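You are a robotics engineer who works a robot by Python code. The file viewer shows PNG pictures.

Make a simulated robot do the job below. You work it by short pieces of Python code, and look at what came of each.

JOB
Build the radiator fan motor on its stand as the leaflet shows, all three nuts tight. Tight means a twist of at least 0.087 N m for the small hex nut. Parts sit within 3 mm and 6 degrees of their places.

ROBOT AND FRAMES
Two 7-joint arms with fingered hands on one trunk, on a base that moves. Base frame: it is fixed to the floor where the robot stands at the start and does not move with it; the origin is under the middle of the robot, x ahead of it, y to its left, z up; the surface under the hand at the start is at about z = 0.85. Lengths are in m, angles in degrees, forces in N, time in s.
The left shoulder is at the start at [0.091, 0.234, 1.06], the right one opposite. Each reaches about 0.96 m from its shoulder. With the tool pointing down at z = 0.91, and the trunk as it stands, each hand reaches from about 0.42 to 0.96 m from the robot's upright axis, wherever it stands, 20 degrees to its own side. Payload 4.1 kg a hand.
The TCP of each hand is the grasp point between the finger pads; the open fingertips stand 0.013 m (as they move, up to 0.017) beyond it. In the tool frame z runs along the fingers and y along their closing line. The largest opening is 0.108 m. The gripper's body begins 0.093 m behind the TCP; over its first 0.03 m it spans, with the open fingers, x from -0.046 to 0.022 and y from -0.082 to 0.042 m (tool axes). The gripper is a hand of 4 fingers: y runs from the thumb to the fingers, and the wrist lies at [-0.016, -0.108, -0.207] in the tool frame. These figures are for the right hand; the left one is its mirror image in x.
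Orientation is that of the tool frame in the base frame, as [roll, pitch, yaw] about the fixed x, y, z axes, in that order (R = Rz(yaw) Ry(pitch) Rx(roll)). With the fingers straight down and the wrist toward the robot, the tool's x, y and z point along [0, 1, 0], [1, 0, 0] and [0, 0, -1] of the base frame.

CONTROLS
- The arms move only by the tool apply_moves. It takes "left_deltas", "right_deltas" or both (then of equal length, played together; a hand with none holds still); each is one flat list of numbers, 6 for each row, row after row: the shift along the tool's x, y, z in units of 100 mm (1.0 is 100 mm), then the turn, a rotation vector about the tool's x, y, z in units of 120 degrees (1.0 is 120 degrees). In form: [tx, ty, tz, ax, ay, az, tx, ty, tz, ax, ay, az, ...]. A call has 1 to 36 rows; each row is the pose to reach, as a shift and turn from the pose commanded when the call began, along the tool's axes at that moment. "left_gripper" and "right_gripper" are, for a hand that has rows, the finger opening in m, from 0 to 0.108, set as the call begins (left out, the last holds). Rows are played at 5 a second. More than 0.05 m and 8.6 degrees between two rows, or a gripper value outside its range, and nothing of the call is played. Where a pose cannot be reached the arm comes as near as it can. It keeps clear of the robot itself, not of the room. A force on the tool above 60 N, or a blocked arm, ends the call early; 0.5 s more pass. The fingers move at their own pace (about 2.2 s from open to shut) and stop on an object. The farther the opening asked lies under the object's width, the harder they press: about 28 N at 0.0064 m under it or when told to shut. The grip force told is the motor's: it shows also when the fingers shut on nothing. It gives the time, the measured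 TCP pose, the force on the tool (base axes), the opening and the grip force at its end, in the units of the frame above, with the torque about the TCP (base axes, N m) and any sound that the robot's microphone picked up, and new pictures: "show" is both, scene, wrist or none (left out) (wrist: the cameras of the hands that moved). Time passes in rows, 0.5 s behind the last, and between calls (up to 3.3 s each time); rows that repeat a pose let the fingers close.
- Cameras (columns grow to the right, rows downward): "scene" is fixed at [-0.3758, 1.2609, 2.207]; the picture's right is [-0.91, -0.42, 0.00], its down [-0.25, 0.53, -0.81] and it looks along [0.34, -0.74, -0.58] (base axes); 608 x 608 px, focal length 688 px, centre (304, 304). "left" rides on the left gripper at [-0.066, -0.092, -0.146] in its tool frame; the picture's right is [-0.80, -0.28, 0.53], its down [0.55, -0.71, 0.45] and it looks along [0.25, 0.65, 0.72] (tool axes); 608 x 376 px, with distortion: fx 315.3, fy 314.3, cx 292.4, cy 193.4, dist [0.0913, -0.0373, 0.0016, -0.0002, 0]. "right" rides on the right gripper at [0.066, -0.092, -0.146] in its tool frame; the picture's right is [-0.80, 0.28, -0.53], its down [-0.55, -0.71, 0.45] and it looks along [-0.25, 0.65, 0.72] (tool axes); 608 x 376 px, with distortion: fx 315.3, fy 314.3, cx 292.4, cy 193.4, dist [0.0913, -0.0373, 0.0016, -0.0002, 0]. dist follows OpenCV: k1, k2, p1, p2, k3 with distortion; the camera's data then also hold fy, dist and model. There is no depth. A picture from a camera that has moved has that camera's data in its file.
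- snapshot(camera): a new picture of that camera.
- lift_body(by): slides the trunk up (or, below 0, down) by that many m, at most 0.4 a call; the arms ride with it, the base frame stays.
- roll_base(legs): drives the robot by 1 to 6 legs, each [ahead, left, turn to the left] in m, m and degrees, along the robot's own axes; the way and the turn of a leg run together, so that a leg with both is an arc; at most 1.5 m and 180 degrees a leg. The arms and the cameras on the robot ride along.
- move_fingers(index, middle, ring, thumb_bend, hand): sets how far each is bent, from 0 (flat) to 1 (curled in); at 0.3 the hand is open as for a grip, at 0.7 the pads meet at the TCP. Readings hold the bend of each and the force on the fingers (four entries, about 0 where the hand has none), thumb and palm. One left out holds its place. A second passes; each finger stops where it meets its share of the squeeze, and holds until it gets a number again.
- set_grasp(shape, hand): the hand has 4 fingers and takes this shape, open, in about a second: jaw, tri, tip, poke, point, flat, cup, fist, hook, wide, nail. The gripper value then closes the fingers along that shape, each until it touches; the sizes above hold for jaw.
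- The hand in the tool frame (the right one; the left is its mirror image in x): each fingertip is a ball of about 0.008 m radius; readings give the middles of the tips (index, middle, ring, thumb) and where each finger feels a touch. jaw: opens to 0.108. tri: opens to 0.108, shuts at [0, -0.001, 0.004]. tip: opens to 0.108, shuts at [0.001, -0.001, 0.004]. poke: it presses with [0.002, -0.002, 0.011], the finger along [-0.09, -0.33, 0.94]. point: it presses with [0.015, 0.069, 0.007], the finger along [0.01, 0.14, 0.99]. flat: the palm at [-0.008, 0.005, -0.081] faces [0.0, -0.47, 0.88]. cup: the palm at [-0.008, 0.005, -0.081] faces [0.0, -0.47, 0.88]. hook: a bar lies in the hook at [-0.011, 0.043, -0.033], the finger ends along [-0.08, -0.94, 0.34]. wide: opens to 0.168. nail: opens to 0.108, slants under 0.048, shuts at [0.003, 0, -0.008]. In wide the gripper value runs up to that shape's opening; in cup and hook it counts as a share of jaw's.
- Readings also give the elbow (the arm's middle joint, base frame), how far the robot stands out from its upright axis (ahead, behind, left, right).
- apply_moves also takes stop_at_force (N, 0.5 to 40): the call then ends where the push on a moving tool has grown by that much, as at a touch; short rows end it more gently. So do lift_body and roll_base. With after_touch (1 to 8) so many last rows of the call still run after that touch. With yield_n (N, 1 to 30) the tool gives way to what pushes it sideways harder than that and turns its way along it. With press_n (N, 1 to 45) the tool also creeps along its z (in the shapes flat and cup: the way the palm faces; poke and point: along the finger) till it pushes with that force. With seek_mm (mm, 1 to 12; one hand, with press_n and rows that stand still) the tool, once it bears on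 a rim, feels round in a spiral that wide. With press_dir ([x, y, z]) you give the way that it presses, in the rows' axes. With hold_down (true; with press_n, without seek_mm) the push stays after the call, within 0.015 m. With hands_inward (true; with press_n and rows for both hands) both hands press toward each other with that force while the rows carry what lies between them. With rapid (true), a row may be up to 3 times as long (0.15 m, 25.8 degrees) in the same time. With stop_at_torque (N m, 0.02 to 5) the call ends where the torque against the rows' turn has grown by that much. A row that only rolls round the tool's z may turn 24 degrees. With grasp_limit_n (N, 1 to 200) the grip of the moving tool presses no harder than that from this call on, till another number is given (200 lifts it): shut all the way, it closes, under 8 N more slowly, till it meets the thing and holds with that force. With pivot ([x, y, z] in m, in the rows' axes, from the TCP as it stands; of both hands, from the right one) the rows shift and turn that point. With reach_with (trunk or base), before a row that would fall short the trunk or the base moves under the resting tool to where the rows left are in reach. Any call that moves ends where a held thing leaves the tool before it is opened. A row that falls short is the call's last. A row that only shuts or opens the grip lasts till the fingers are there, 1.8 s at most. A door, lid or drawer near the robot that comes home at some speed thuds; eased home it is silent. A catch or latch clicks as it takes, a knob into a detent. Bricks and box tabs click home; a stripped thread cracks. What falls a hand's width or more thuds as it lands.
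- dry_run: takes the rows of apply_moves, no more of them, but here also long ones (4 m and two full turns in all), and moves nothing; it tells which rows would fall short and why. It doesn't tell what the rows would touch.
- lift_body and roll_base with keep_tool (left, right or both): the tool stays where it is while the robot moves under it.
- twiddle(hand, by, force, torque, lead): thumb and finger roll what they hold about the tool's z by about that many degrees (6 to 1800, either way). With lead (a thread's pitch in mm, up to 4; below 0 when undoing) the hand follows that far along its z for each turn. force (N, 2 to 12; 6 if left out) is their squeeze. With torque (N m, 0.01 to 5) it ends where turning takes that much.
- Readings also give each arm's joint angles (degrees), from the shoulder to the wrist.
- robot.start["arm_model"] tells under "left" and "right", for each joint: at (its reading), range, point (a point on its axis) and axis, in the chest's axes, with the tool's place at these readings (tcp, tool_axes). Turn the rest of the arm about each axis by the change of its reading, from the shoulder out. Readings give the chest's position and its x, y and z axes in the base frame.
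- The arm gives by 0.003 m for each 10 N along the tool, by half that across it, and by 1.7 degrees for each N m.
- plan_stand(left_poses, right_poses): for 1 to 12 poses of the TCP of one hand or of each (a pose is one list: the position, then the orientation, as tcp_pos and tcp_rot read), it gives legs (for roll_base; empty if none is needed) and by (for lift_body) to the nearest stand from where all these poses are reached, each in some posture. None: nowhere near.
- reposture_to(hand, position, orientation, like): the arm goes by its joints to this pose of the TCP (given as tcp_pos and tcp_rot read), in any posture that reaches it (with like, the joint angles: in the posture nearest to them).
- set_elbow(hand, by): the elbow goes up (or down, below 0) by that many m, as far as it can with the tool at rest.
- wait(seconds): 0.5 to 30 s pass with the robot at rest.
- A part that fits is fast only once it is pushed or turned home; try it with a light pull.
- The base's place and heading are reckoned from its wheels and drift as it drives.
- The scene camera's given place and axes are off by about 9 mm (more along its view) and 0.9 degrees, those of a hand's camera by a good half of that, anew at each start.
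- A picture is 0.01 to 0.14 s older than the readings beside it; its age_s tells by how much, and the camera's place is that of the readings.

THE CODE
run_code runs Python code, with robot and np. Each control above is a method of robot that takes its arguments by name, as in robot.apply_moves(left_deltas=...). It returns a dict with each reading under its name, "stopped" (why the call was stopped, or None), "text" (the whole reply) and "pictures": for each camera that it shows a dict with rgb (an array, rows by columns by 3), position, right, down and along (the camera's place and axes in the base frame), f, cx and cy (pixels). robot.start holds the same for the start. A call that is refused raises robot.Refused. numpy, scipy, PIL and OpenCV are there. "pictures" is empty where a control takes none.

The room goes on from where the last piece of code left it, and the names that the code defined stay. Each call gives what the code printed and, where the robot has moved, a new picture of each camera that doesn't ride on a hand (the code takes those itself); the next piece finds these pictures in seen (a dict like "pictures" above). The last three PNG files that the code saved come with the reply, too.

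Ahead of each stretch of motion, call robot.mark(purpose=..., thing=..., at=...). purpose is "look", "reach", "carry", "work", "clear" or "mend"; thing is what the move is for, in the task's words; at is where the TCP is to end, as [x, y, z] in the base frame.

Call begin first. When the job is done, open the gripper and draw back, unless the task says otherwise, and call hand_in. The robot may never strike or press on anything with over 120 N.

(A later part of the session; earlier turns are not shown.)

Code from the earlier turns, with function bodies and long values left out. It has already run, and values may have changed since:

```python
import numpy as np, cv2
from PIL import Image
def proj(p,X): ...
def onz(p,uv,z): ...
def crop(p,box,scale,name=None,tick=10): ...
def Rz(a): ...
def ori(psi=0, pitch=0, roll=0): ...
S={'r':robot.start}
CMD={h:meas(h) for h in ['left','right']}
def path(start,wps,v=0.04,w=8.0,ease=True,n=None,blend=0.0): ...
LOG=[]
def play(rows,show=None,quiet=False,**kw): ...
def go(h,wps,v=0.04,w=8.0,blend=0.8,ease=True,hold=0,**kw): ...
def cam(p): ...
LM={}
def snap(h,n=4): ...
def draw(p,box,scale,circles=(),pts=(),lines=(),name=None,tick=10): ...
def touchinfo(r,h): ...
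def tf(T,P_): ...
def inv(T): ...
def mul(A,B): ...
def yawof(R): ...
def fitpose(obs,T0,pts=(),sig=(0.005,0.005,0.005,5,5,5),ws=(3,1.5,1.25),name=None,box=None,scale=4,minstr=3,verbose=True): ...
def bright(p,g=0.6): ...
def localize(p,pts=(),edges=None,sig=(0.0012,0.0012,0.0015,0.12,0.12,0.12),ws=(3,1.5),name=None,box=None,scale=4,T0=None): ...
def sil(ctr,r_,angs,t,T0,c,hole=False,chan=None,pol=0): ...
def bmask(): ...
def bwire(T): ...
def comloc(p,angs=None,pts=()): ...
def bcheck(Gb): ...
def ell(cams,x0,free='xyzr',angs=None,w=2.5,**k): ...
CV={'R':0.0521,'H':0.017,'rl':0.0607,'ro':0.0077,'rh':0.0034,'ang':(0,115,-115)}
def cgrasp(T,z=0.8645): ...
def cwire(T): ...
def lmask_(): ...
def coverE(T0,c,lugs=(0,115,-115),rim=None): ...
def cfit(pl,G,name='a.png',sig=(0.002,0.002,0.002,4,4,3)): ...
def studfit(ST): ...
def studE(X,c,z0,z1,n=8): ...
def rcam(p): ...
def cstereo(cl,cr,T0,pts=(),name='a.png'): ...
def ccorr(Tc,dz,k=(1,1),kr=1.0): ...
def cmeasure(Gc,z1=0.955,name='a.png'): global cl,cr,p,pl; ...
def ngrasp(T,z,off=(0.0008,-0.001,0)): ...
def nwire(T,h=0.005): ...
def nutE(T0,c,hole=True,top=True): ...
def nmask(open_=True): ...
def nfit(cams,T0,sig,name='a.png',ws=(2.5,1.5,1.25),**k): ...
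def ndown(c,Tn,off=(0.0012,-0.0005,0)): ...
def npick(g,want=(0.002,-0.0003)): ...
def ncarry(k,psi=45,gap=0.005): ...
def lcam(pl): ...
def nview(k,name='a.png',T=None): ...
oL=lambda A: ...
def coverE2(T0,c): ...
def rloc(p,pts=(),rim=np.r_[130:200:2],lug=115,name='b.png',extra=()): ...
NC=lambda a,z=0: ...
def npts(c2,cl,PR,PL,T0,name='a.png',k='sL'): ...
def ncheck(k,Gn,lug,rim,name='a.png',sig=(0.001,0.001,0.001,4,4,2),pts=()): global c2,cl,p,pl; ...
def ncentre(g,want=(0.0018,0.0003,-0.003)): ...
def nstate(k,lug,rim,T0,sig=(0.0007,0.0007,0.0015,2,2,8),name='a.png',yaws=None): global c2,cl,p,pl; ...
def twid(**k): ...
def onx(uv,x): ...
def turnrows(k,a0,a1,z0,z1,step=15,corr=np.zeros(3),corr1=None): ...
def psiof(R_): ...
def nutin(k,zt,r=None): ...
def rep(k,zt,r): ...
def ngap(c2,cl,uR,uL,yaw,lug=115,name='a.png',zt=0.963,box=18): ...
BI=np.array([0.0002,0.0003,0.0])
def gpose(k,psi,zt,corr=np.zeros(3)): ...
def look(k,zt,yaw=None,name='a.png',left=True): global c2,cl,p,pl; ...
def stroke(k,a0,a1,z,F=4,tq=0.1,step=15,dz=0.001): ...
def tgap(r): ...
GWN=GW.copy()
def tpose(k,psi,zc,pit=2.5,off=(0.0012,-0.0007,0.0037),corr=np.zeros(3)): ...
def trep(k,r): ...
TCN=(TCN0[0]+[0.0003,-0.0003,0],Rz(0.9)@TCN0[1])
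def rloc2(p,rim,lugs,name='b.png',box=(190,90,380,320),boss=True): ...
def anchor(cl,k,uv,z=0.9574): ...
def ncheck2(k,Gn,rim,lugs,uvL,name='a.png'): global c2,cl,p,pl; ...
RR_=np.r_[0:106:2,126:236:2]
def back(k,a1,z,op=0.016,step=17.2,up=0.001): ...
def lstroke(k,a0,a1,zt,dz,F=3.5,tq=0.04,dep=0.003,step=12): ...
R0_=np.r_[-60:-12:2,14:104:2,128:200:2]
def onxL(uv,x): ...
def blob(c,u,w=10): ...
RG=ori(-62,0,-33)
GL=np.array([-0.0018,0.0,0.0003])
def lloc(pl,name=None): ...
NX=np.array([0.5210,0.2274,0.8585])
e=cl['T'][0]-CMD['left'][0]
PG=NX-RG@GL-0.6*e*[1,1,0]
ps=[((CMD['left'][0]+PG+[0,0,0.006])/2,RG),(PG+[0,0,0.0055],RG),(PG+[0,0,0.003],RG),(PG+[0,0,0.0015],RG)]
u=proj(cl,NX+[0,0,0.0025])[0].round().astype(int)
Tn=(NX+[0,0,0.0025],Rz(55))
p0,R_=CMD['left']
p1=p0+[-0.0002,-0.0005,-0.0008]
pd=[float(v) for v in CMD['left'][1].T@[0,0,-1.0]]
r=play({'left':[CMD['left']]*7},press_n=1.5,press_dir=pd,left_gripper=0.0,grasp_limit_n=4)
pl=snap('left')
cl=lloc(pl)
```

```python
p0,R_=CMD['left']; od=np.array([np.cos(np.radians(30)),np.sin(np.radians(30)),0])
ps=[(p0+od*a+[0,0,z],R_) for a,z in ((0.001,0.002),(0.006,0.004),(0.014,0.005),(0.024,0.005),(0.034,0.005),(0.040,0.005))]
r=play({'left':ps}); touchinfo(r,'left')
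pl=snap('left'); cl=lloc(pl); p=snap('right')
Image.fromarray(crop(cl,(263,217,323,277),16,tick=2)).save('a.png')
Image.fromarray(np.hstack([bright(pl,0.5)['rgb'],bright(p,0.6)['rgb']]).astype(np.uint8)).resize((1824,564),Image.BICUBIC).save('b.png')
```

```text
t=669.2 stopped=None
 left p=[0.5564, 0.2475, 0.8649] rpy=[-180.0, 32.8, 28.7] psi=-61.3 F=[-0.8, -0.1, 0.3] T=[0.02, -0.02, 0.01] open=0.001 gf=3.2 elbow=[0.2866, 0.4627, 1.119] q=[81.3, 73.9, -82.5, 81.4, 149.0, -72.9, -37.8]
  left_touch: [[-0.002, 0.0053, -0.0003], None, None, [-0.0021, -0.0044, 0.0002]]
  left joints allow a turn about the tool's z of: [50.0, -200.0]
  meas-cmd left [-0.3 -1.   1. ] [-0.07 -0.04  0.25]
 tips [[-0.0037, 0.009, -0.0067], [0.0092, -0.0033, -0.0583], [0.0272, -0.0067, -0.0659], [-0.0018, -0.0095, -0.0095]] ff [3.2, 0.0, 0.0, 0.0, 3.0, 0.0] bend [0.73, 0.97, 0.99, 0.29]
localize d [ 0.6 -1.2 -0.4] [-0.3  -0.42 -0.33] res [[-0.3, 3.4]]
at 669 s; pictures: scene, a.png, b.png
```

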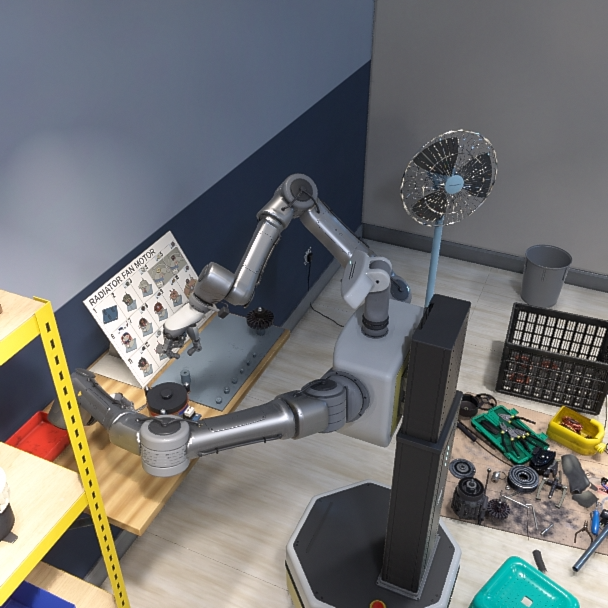

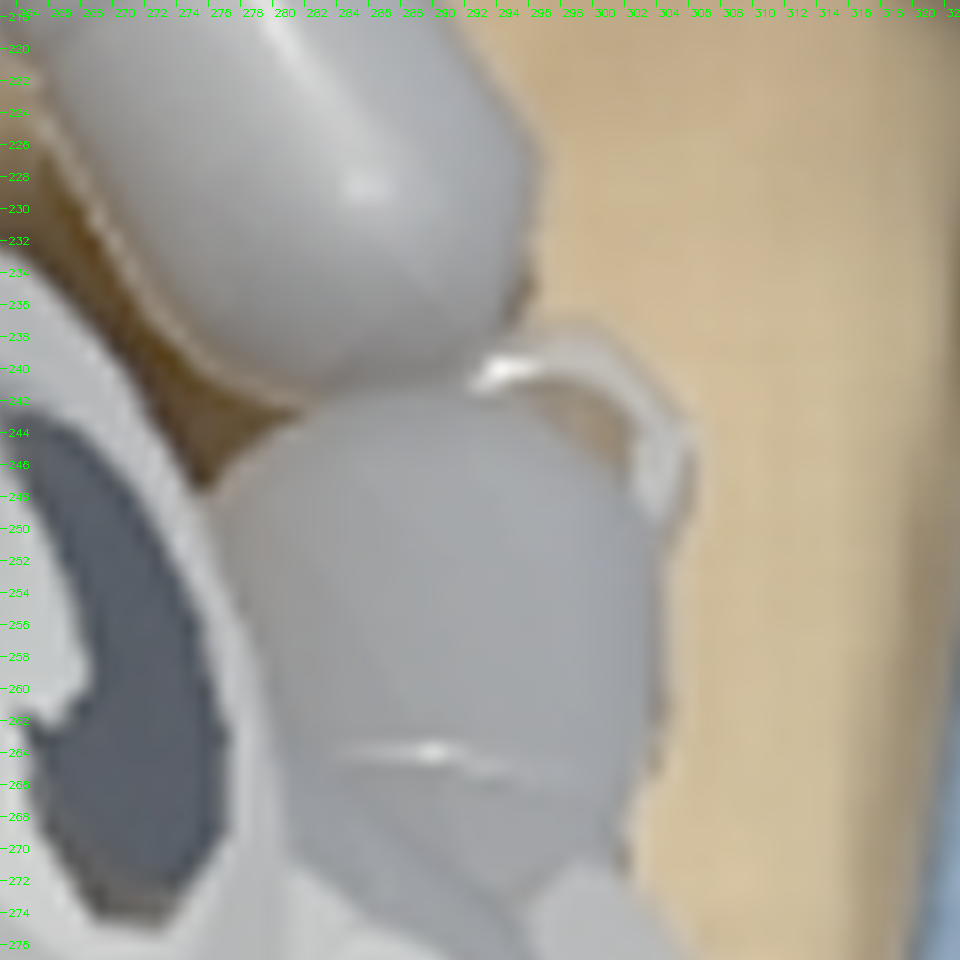

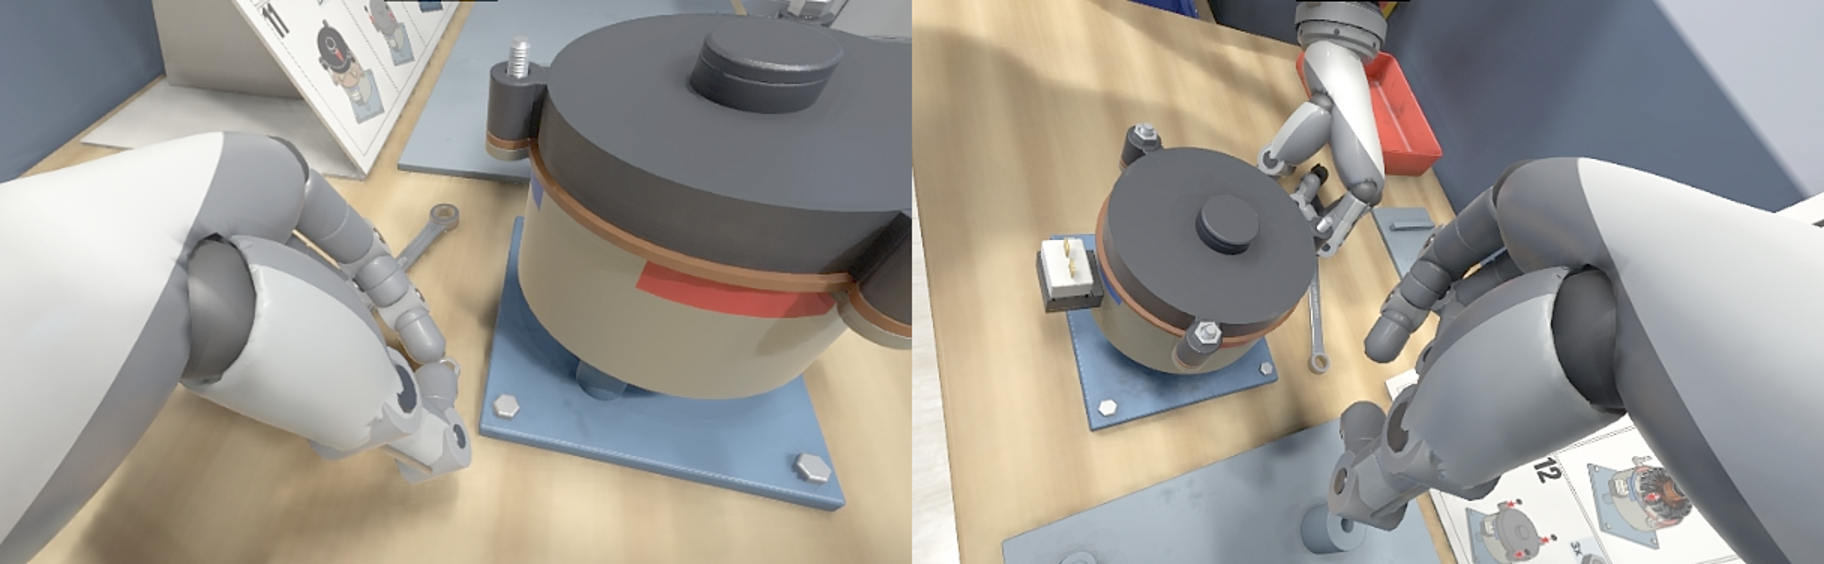

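```python
p0,R_=CMD['left']; Pd=np.array([0.557,0.288,0.8625])
r=play({'left':path(CMD['left'],[(Pd,R_)],0.012,6)},quiet=True); print(r.get('left_touch'))
r=play({'left':[(Pd-[0,0,z],R_) for z in (0.003,0.005,0.007,0.0085)]},stop_at_force=1.5); touchinfo(r,'left')
p0,R_=CMD['left']; RV=ori(-60,0)
ps=[(p0,R_),(p0+[0,0,0.001],R_),(p0+[0,0,0.007],R_)]+path((p0+[0,0,0.007],R_),[(np.r_[p0[:2]+[-0.001,-0.001],0.8745],RV)],0.02,7)
r=play({'left':ps},left_gripper=0.021); touchinfo(r,'left')
pl=snap('left'); cl=cam(bright(pl,0.6))
Image.fromarray(crop(cl,(270,215,350,295),12,tick=5)).save('a.png')
```

```text
[[-0.0025, 0.0045, 0.0], None, None, [-0.002, -0.0039, -0.0006]]
t=671.8 stopped=None
 left p=[0.5564, 0.2869, 0.8544] rpy=[-180.0, 32.9, 28.6] psi=-61.4 F=[0.3, 0.5, 1.0] T=[0.01, 0.0, 0.02] open=0.001 gf=3.1 elbow=[0.2823, 0.4664, 1.1092] q=[78.4, 74.3, -80.7, 76.0, 148.6, -77.6, -41.8]
  left_touch: [[-0.0026, 0.0045, -0.0003], None, None, [-0.0024, -0.0042, 0.0004]]
  left joints allow a turn about the tool's z of: [40.0, -200.0]
  meas-cmd left [-0.6 -1.1  0.4] [-0.12  0.05  0.15]
 tips [[-0.0037, 0.009, -0.0067], [0.0092, -0.0033, -0.0583], [0.0272, -0.0067, -0.0659], [-0.0018, -0.0095, -0.0095]] ff [3.1, 0.0, 0.0, 0.0, 3.1, 0.0] bend [0.73, 0.97, 0.99, 0.29]
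t=674.9 stopped=None
 left p=[0.5555, 0.2873, 0.8748] rpy=[-180.0, 0.1, 30.3] psi=-59.7 F=[-0.3, 0.3, -0.8] T=[0.0, -0.04, 0.02] open=0.019 gf=0.1 elbow=[0.1956, 0.5057, 1.1595] q=[85.3, 89.6, -85.7, 109.9, 121.4, -46.8, -32.3]
  left joints allow a turn about the tool's z of: [160.0, -130.0]
  meas-cmd left [-0.5  0.3  0.3] [-0.05  0.09  0.3 ]
 tips [[-0.0019, 0.0177, -0.0064], [0.0087, -0.0044, -0.0499], [0.0267, -0.0081, -0.0603], [-0.0001, -0.0191, -0.0091]] ff [0.1, 0.0, 0.0, 0.1, 0.0, 0.0] bend [0.7, 0.93, 0.95, 0.29]
at 675 s; pictures: scene, a.png
```

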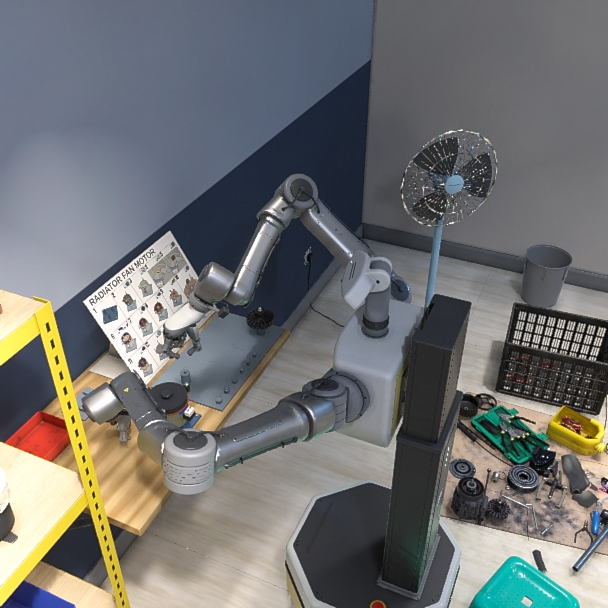

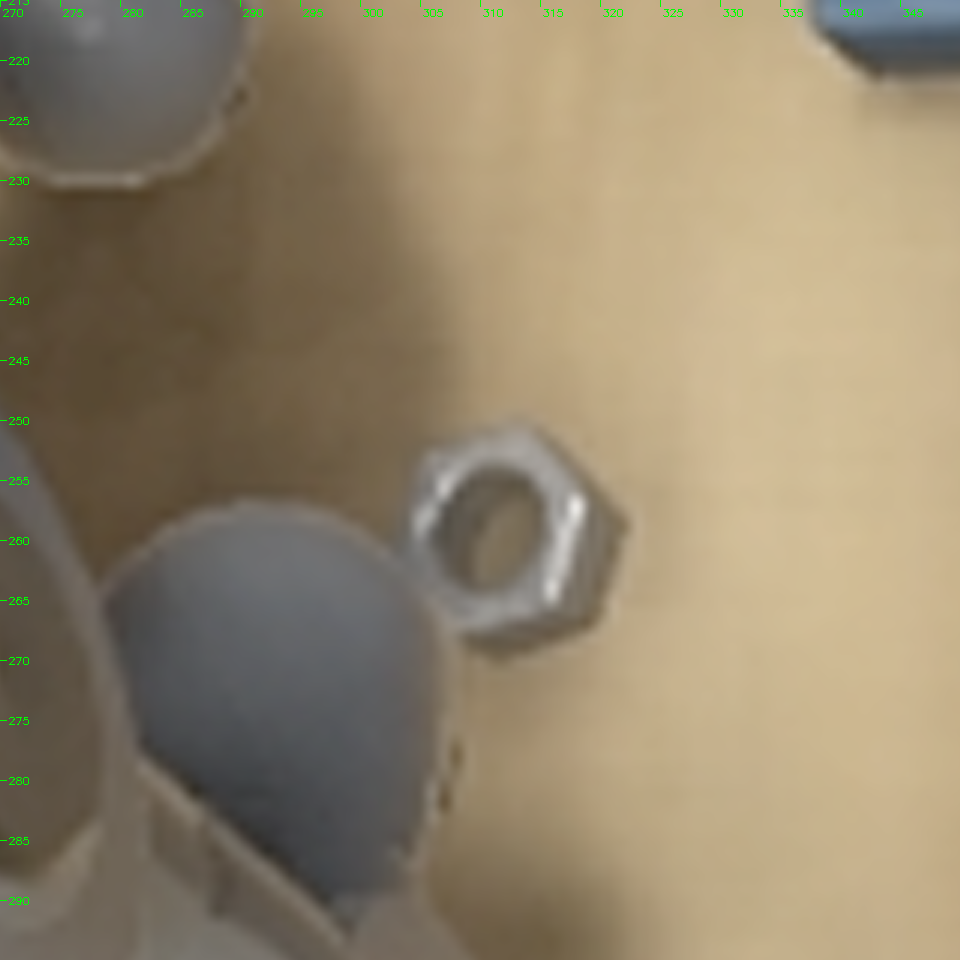

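```python
m=np.full((376,608),255,np.uint8); cv2.fillPoly(m,[np.array([(275,262),(292,255),(303,260),(309,269),(309,300),(275,300)])],0); cl['emask']=m
X=onz(cl,np.array([[310.8,259.3]]),0.856)[0]
for y in range(0,60,12):
    T=fitpose([(cl,nutE((X,Rz(y)),cl))],(X,Rz(y)),sig=(0.001,0.001,1e-4,0.01,0.01,8),ws=(1.5,1.25),minstr=5,verbose=False); print(y,T[0].round(4),round(yawof(T[1])%60,1))
Tn=nfit([cl],(X,Rz(-46)),(0.001,0.001,0.0002,0.05,0.05,6))
```

```text
0 [0.5527 0.2873 0.856 ] 46.0
12 [0.5525 0.2873 0.856 ] 4.9
24 [0.5525 0.2874 0.856 ] 44.3
36 [0.5527 0.2874 0.856 ] 42.7
48 [0.5527 0.2874 0.856 ] 48.8
pose [0.5525 0.2873 0.856 ] yaw -55.91 zaxis [-0.  0.] n 43 med px 0.33 sd [0.14 0.09 0.2 ] [0.05 0.05 2.54]
at 675 s; pictures: a.png
```

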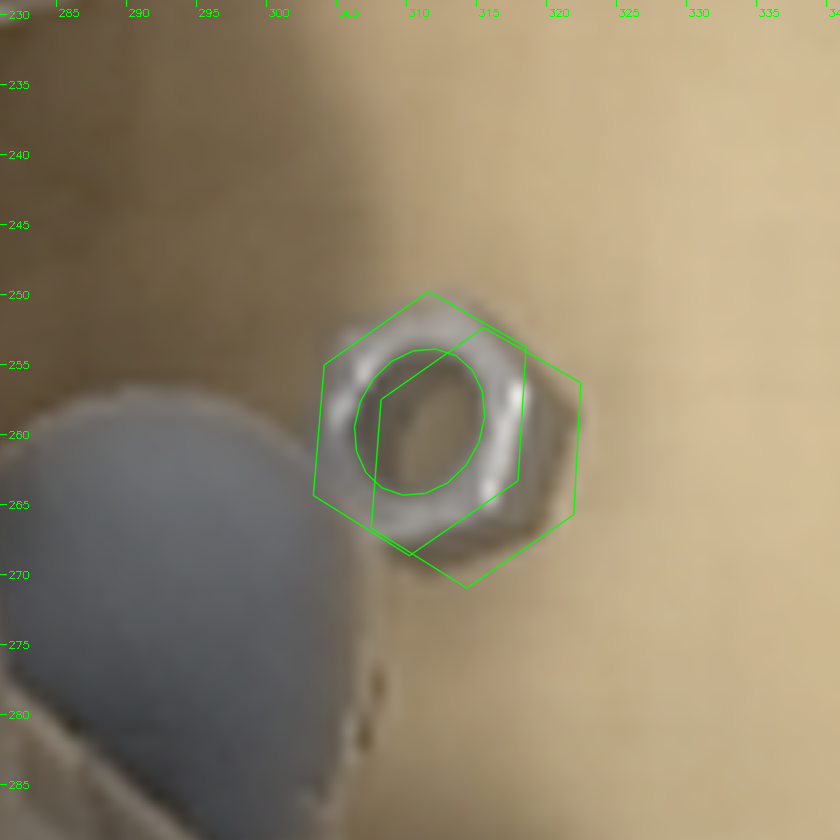

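```python
Tn=nfit([cl],(X,Rz(-74)),(0.001,0.001,0.0002,0.05,0.05,3),name='b.png')
RV=ori(yawof(Tn[1]),0); WL=np.array([-0.0009,-0.0003,0]); e=cl['T'][0]-CMD['left'][0]; Pn=np.r_[Tn[0][:2],0.8555]-RV@WL-0.5*np.r_[e[:2],0]
r=go('left',[(Pn+[0,0,0.008],RV),(Pn,RV)],v=0.008,w=7,stop_at_force=4); touchinfo(r,'left')
pl=snap('left'); cl=bright(cam(pl),0.6); cl['emask']=m; Tn=nfit([cl],Tn,(0.002,0.002,0.0003,0.05,0.05,1))
g=mul(inv(cl['T']),Tn); print('nut in tool',(g[0]*1000).round(1),'yaw',round(yawof(Tn[1])-psiof(cl['T'][1]),1))
```

```text
pose [0.5527 0.2873 0.8559] yaw -73.83 zaxis [-0.  0.] n 46 med px 0.25 sd [0.14 0.09 0.2 ] [0.05 0.05 1.94]
t=676.3 stopped=None
 left p=[0.5549, 0.2858, 0.8562] rpy=[179.8, 0.2, 16.2] psi=-73.8 F=[-0.7, -0.4, 0.2] T=[0.01, 0.01, 0.0] open=0.019 gf=0.1 elbow=[0.2192, 0.4996, 1.1393] q=[81.0, 85.9, -81.5, 103.4, 129.7, -54.8, -51.5]
  left joints allow a turn about the tool's z of: [150.0, -150.0]
  meas-cmd left [ 1.1 -1.1  0.7] [-0.25  0.14  0.03]
 tips [[-0.0019, 0.0177, -0.0064], [0.0087, -0.0044, -0.0499], [0.0267, -0.0081, -0.0603], [-0.0001, -0.0191, -0.0091]] ff [0.0, 0.0, 0.0, 0.0, 0.0, 0.0] bend [0.7, 0.93, 0.95, 0.29]
pose [0.5529 0.2864 0.8558] yaw -73.77 zaxis [-0.  0.] n 37 med px 0.17 sd [0.19 0.17 0.29] [0.05 0.05 0.94]
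nut in tool [-1.5 -0.9 -0.7] yaw 0.1
at 676 s; pictures: scene, b.png, a.png
```

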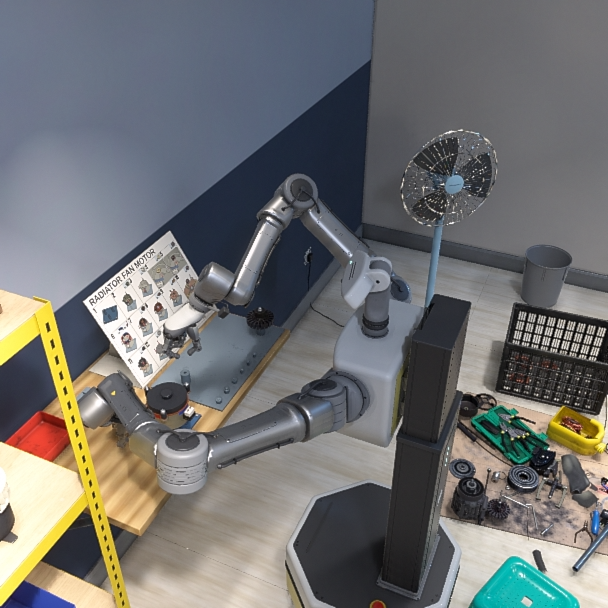

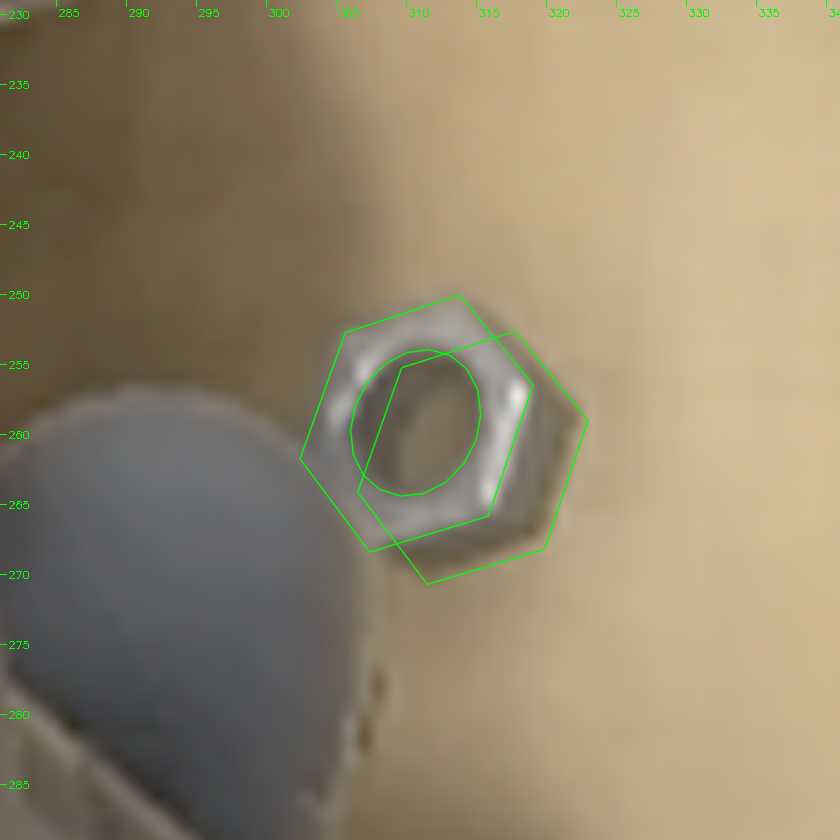

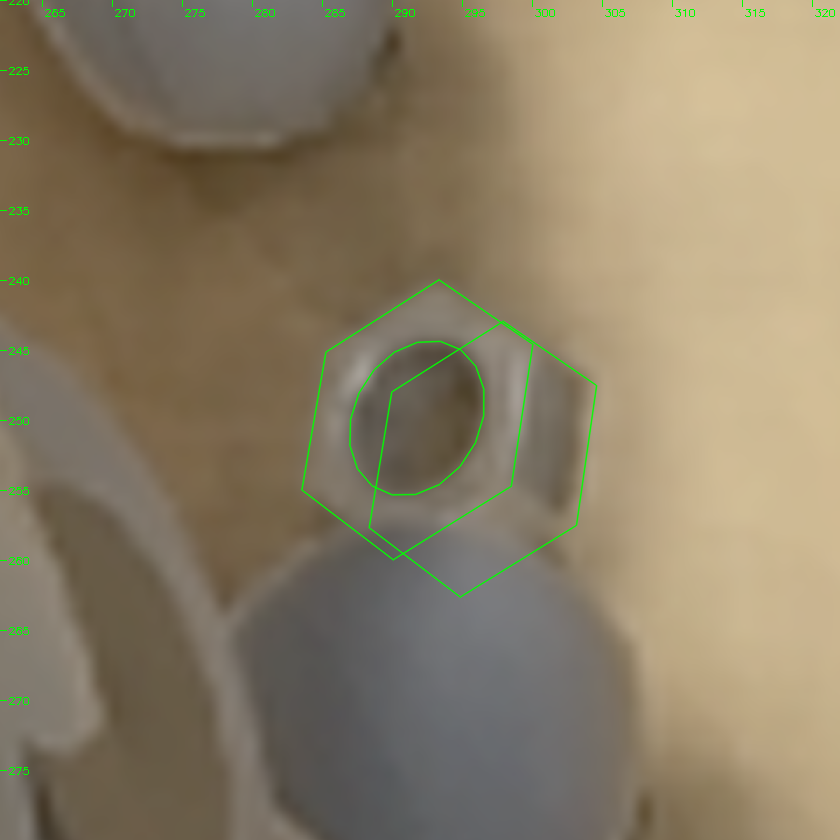

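```python
p0,R_=CMD['left']; p1=p0+R_@np.array([-0.0006,-0.0005,0])
r=play({'left':[(p1,R_)]*5},press_n=3); touchinfo(r,'left')
r=play({'left':[CMD['left']]*7},press_n=3,left_gripper=0.0,grasp_limit_n=4); touchinfo(r,'left')
robot.mark(purpose='carry',thing='third nut',at=[0.5405,0.2,0.966])
p0,R_=CMD['left']; r=play({'left':[(p0+[0,0,z],R_) for z in (0.003,0.009,0.017,0.025)]}); touchinfo(r,'left')
pl=snap('left'); cl=bright(cam(pl),0.6); Image.fromarray(crop(cl,(263,217,323,277),16,tick=2)).save('a.png')
```

```text
CMD reset to measured
t=677.8 stopped=None
 left p=[0.5537, 0.2884, 0.8513] rpy=[179.8, 0.2, 16.2] psi=-73.8 F=[-0.6, -1.0, 2.4] T=[-0.05, -0.04, -0.03] open=0.0197 gf=0.1 elbow=[0.2184, 0.4999, 1.1391] q=[80.4, 85.9, -81.5, 103.5, 129.6, -54.3, -51.8]
  left_mean force: [-0.17, -0.13, 1.06]
  left_touch: [[-0.0054, 0.0152, 0.0001], None, None, None]
  right_mean force: [0.13, 0.02, -0.2]
  left joints allow a turn about the tool's z of: [150.0, -150.0]
  meas-cmd left [0. 0. 0.] [0. 0. 0.]
 tips [[-0.0019, 0.0177, -0.0064], [0.0087, -0.0044, -0.0499], [0.0267, -0.0081, -0.0603], [-0.0001, -0.0191, -0.0091]] ff [2.1, 0.1, 0.1, 0.1, 0.0, 0.0] bend [0.71, 0.93, 0.95, 0.29]
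  CMD reset to measured
t=680.4 stopped=None
 left p=[0.5535, 0.2881, 0.8509] rpy=[179.8, 0.2, 16.2] psi=-73.8 F=[-0.5, -0.7, 2.5] T=[0.0, 0.0, 0.01] open=0.0046 gf=4.1 elbow=[0.2184, 0.4999, 1.1391] q=[80.4, 85.9, -81.5, 103.6, 129.5, -54.2, -51.7]
  left_mean force: [0.17, -0.26, 3.07]
  left_touch: [[-0.0026, 0.0066, -0.0044], None, None, [-0.0001, -0.0042, -0.0029]]
  right_mean force: [0.01, 0.03, 0.23]
  left joints allow a turn about the tool's z of: [150.0, -150.0]
  meas-cmd left [0. 0. 0.] [0. 0. 0.]
 tips [[-0.0031, 0.0109, -0.0078], [0.0088, -0.004, -0.059], [0.027, -0.0073, -0.0665], [-0.0025, -0.0096, -0.0084]] ff [5.2, 0.0, 0.0, 0.0, 4.2, 0.0] bend [0.73, 0.98, 1.0, 0.29]
t=681.7 stopped=None
 left p=[0.5534, 0.2884, 0.8763] rpy=[179.8, 0.2, 16.3] psi=-73.7 F=[0.3, 0.0, -0.4] T=[0.02, 0.0, 0.02] open=0.0044 gf=3.9 elbow=[0.2138, 0.4986, 1.1485] q=[81.9, 86.6, -79.9, 103.2, 130.1, -57.0, -50.5]
  left_touch: [[0.0023, 0.0068, -0.0016], None, None, [0.0027, -0.0039, -0.0015]]
  left joints allow a turn about the tool's z of: [150.0, -150.0]
  meas-cmd left [-0.1  0.3  0.4] [ 0.  -0.   0.1]
 tips [[-0.0032, 0.011, -0.0073], [0.0096, -0.0021, -0.0591], [0.027, -0.0073, -0.0665], [-0.002, -0.0091, -0.0095]] ff [3.2, 0.0, 0.0, 0.1, 3.1, 0.1] bend [0.73, 0.98, 1.0, 0.3]
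at 682 s; pictures: scene, a.png
```

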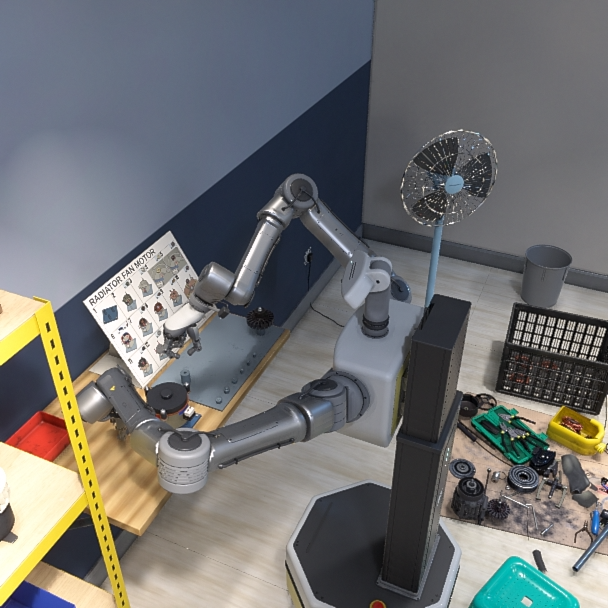

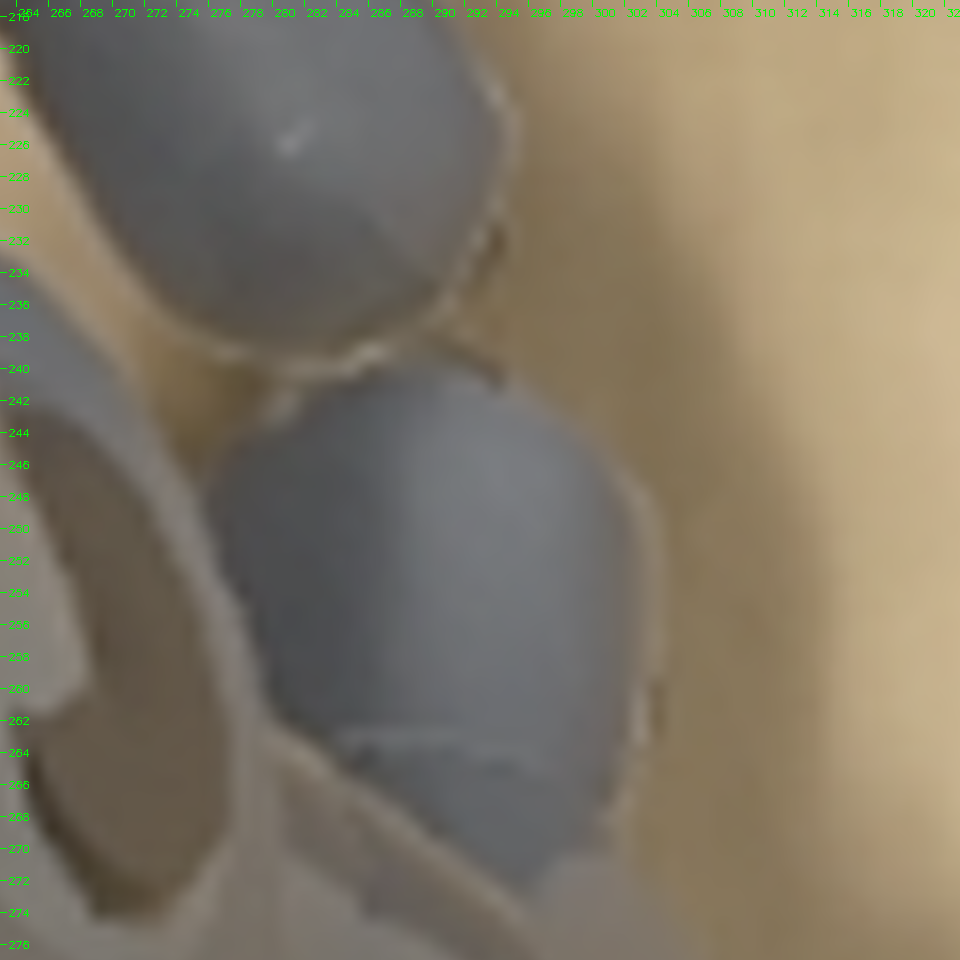

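```python
pl=snap('left'); pr=snap('right')
Image.fromarray(np.vstack([bright(pl,0.6)['rgb'],bright(pr,0.6)['rgb']])).resize((1216,1504),Image.LANCZOS).save('a.png')
sc=robot.snapshot(camera='scene'); Image.fromarray(sc['pictures']['scene']['rgb']).resize((1216,1216),Image.LANCZOS).save('b.png')
print(S['r']['text'])
print(R0_,RR_,BI,GWN)
```

```text
time_s: 681.7
left_tcp_pos: [0.5534, 0.2884, 0.8763]
left_tcp_rot: [179.8, 0.2, 16.3]
left_force: [0.3, 0.0, -0.4]
left_wrist_torque: [0.02, 0.0, 0.02]
left_opening: 0.0044
left_gripper_force: 3.9
left_shape: nail
left_bend: [0.73, 0.98, 1.0, 0.3]
left_finger forces: [3.2, 0.0, 0.0, 0.1, 3.1, 0.1]
left_fingertips: [[-0.0032, 0.011, -0.0073], [0.0096, -0.0021, -0.0591], [0.027, -0.0073, -0.0665], [-0.002, -0.0091, -0.0095]]
left_touch: [[0.0023, 0.0068, -0.0016], -, -, [0.0027, -0.0039, -0.0015]]
left_joint angles: [81.9, 86.6, -79.9, 103.2, 130.1, -57.0, -50.5]
left_elbow: [0.2138, 0.4986, 1.1485]
right_tcp_pos: [0.4879, 0.0947, 1.0085]
right_tcp_rot: [-179.7, -0.4, 135.0]
right_force: [0.3, -0.1, 0.3]
right_wrist_torque: [0.0, 0.01, 0.05]
right_opening: 0.0177
right_gripper_force: 0.0
right_shape: nail
right_bend: [0.71, 0.93, 0.95, 0.28]
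right_finger forces: [0.0, 0.0, 0.0, 0.1, 0.0, 0.1]
right_fingertips: [[0.0027, 0.0167, -0.007], [-0.0106, -0.0035, -0.0503], [-0.0273, -0.0079, -0.0602], [0.0008, -0.0184, -0.0074]]
right_joint angles: [129.8, 34.5, -100.7, 113.9, 86.1, -39.6, 70.9]
right_elbow: [0.338, -0.3107, 1.3255]
left joints allow a turn about the tool's z of: [150.0, -150.0]
trunk travel left (down, up): [-0.549, 0.391]
robot x, y, heading: [-0.0406, -0.0697, 0.1]
stands out: [0.65, 0.289, 0.652, 0.314]
chest position: [-0.0366, -0.0693, 1.0423]
chest axes: [[1.0, -0.0009, -0.0039], [0.0008, 1.0, -0.002], [0.0039, 0.002, 1.0]]
[-60 -58 -56 -54 -52 -50 -48 -46 -44 -42 -40 -38 -36 -34 -32 -30 -28 -26
 -24 -22 -20 -18 -16 -14  14  16  18  20  22  24  26  28  30  32  34  36
  38  40  42  44  46  48  50  52  54  56  58  60  62  64  66  68  70  72
  74  76  78  80  82  84  86  88  90  92  94  96  98 100 102 128 130 132
 134 136 138 140 142 144 146 148 150 152 154 156 158 160 162 164 166 168
 170 172 174 176 178 180 182 184 186 188 190 192 194 196 198] [  0   2   4   6   8  10  12  14  16  18  20  22  24  26  28  30  32  34
  36  38  40  42  44  46  48  50  52  54  56  58  60  62  64  66  68  70
  72  74  76  78  80  82  84  86  88  90  92  94  96  98 100 102 104 126
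 128 130 132 134 136 138 140 142 144 146 148 150 152 154 156 158 160 162
 164 166 168 170 172 174 176 178 180 182 184 186 188 190 192 194 196 198
 200 202 204 206 208 210 212 214 216 218 220 222 224 226 228 230 232 234] [0.0002 0.0003 0.    ] [0.002  0.0003 0.    ]
at 682 s; pictures: a.png, b.png
```

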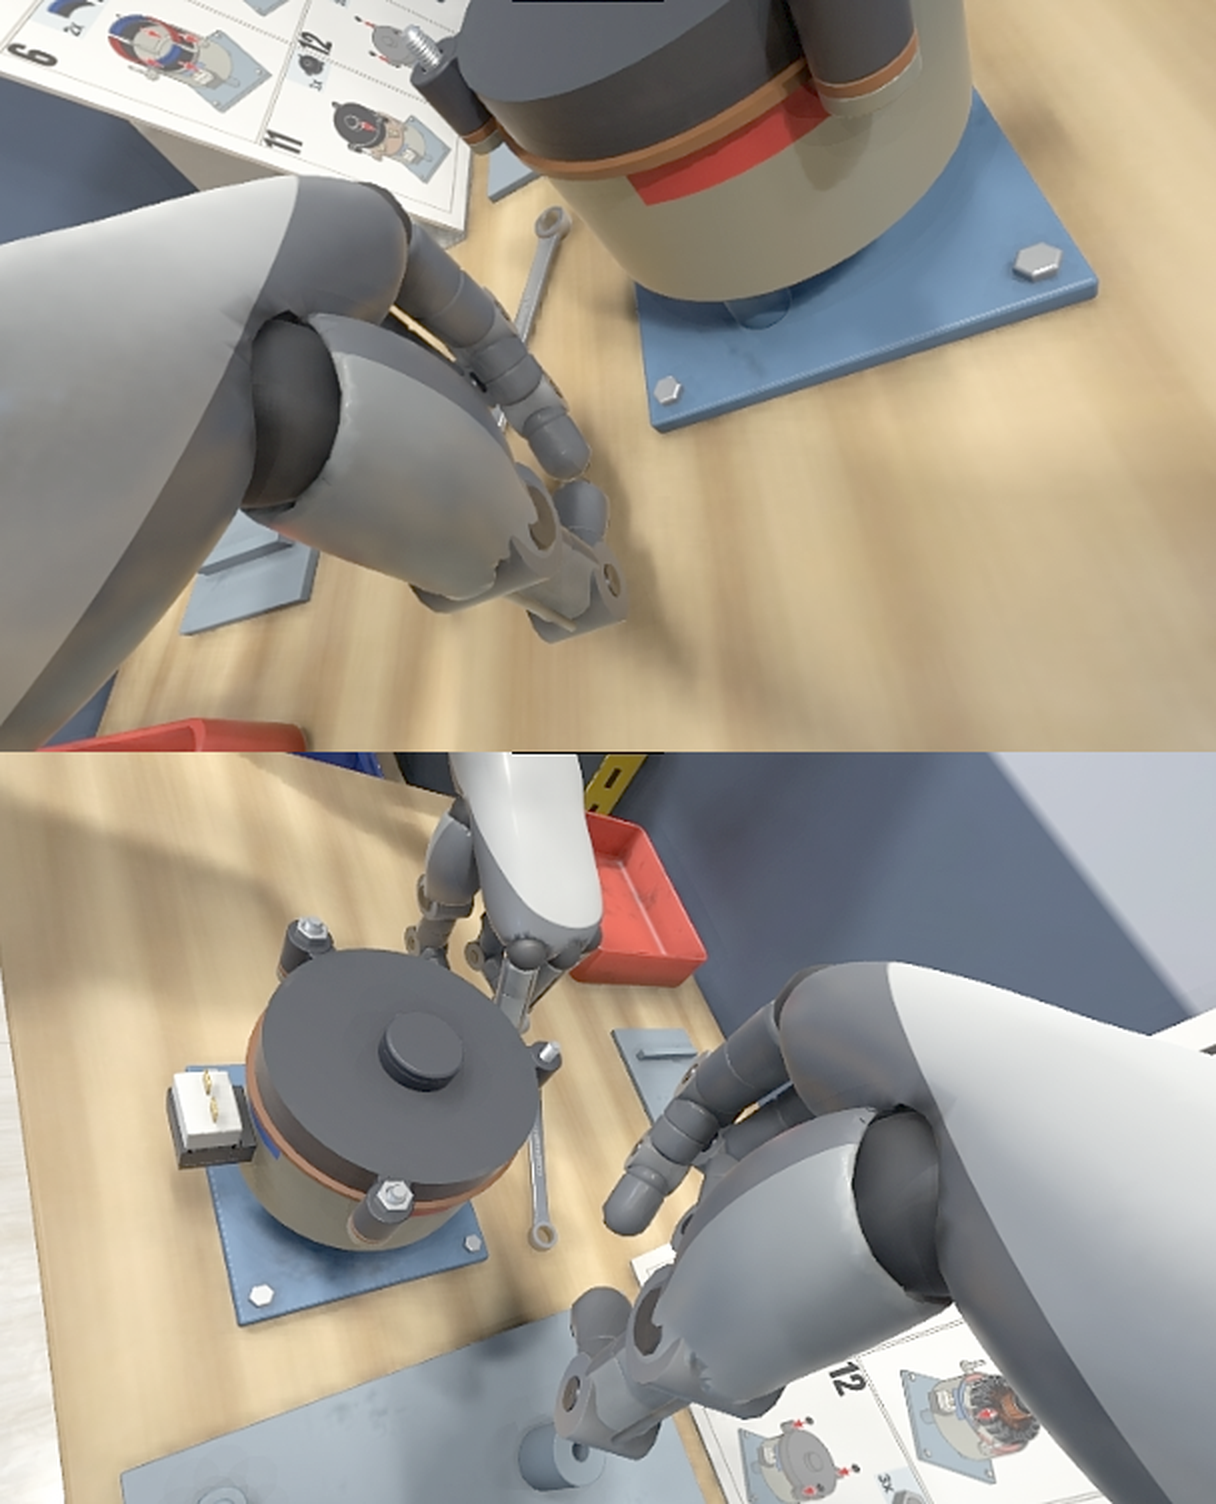

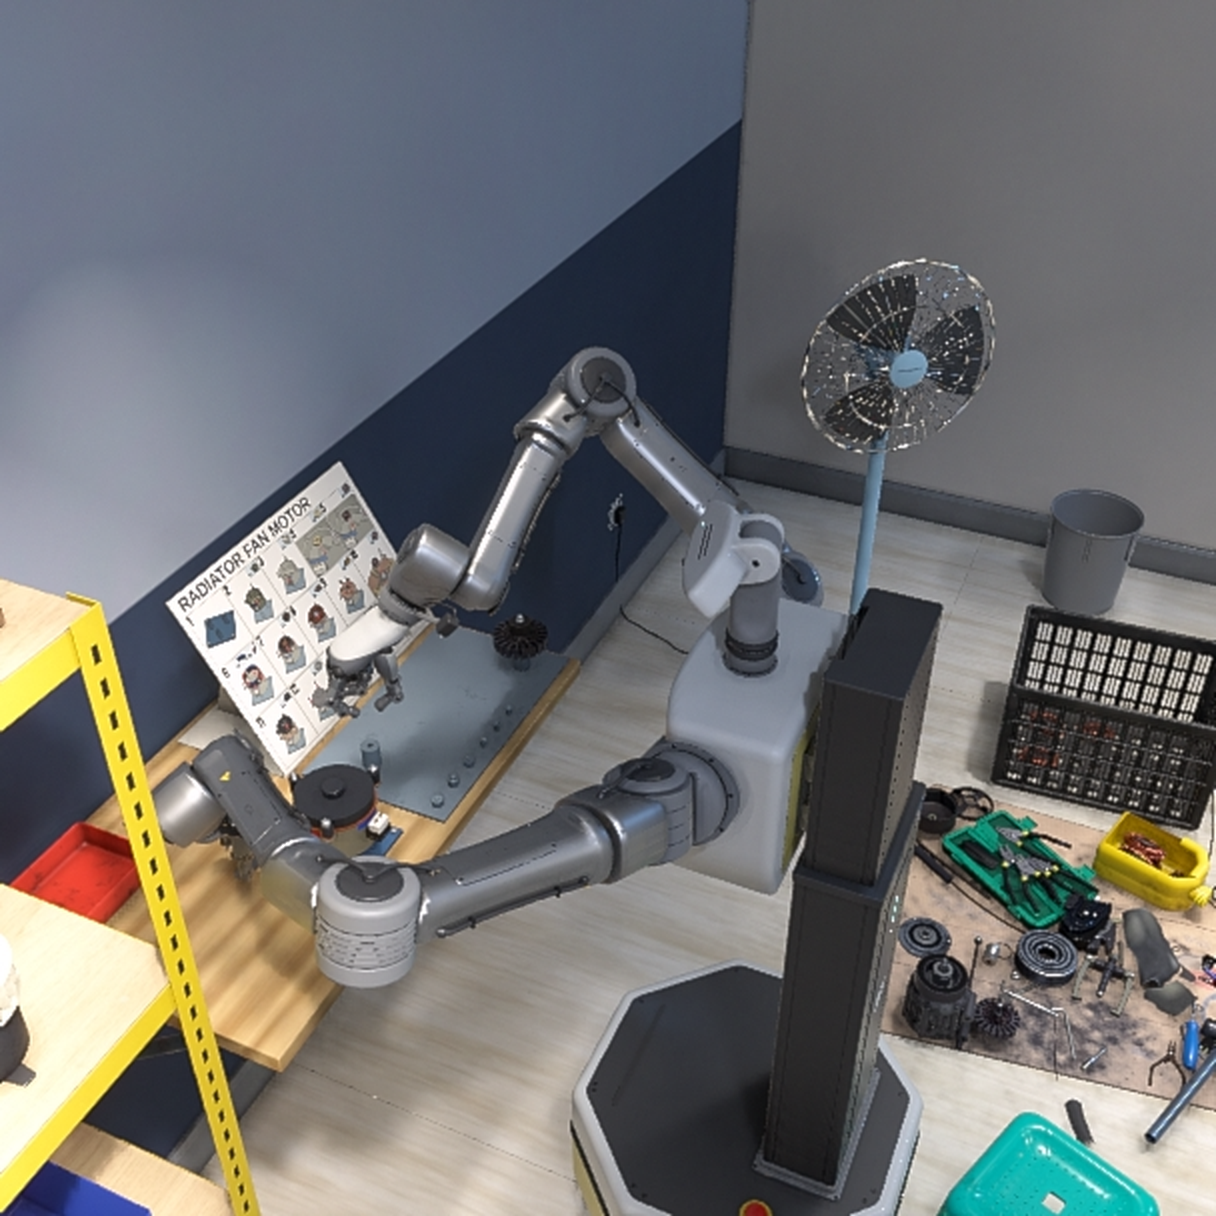

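```python
pl=snap('left',12); c=cam(bright(pl,0.6)); T=c['T']
ims=[]
for x in (-0.002,0.002,0.005):
    Tn=(T[0]+T[1]@np.array([x,0.0014,-0.0042]),Rz(psiof(T[1])))
    ims.append(draw(c,(268,212,312,262),14,lines=nwire(Tn),tick=5))
Image.fromarray(np.hstack(ims)).save('a.png')
crop(c,(268,212,312,262),20,'b.png',tick=5)
for r in LOG[-6:]:
    print(r['time_s'],r['left_tcp_pos'],r['left_opening'],r['left_fingertips'][0],r['left_fingertips'][3],r.get('left_touch'),r['left_finger forces'])
```

```text
671.8 [0.5564, 0.2869, 0.8544] 0.001 [-0.0037, 0.009, -0.0067] [-0.0018, -0.0095, -0.0095] [[-0.0026, 0.0045, -0.0003], None, None, [-0.0024, -0.0042, 0.0004]] [3.1, 0.0, 0.0, 0.0, 3.1, 0.0]
674.9 [0.5555, 0.2873, 0.8748] 0.019 [-0.0019, 0.0177, -0.0064] [-0.0001, -0.0191, -0.0091] None [0.1, 0.0, 0.0, 0.1, 0.0, 0.0]
676.3 [0.5549, 0.2858, 0.8562] 0.019 [-0.0019, 0.0177, -0.0064] [-0.0001, -0.0191, -0.0091] None [0.0, 0.0, 0.0, 0.0, 0.0, 0.0]
677.8 [0.5537, 0.2884, 0.8513] 0.0197 [-0.0019, 0.0177, -0.0064] [-0.0001, -0.0191, -0.0091] [[-0.0054, 0.0152, 0.0001], None, None, None] [2.1, 0.1, 0.1, 0.1, 0.0, 0.0]
680.4 [0.5535, 0.2881, 0.8509] 0.0046 [-0.0031, 0.0109, -0.0078] [-0.0025, -0.0096, -0.0084] [[-0.0026, 0.0066, -0.0044], None, None, [-0.0001, -0.0042, -0.0029]] [5.2, 0.0, 0.0, 0.0, 4.2, 0.0]
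681.7 [0.5534, 0.2884, 0.8763] 0.0044 [-0.0032, 0.011, -0.0073] [-0.002, -0.0091, -0.0095] [[0.0023, 0.0068, -0.0016], None, None, [0.0027, -0.0039, -0.0015]] [3.2, 0.0, 0.0, 0.1, 3.1, 0.1]
at 682 s; pictures: a.png, b.png
```

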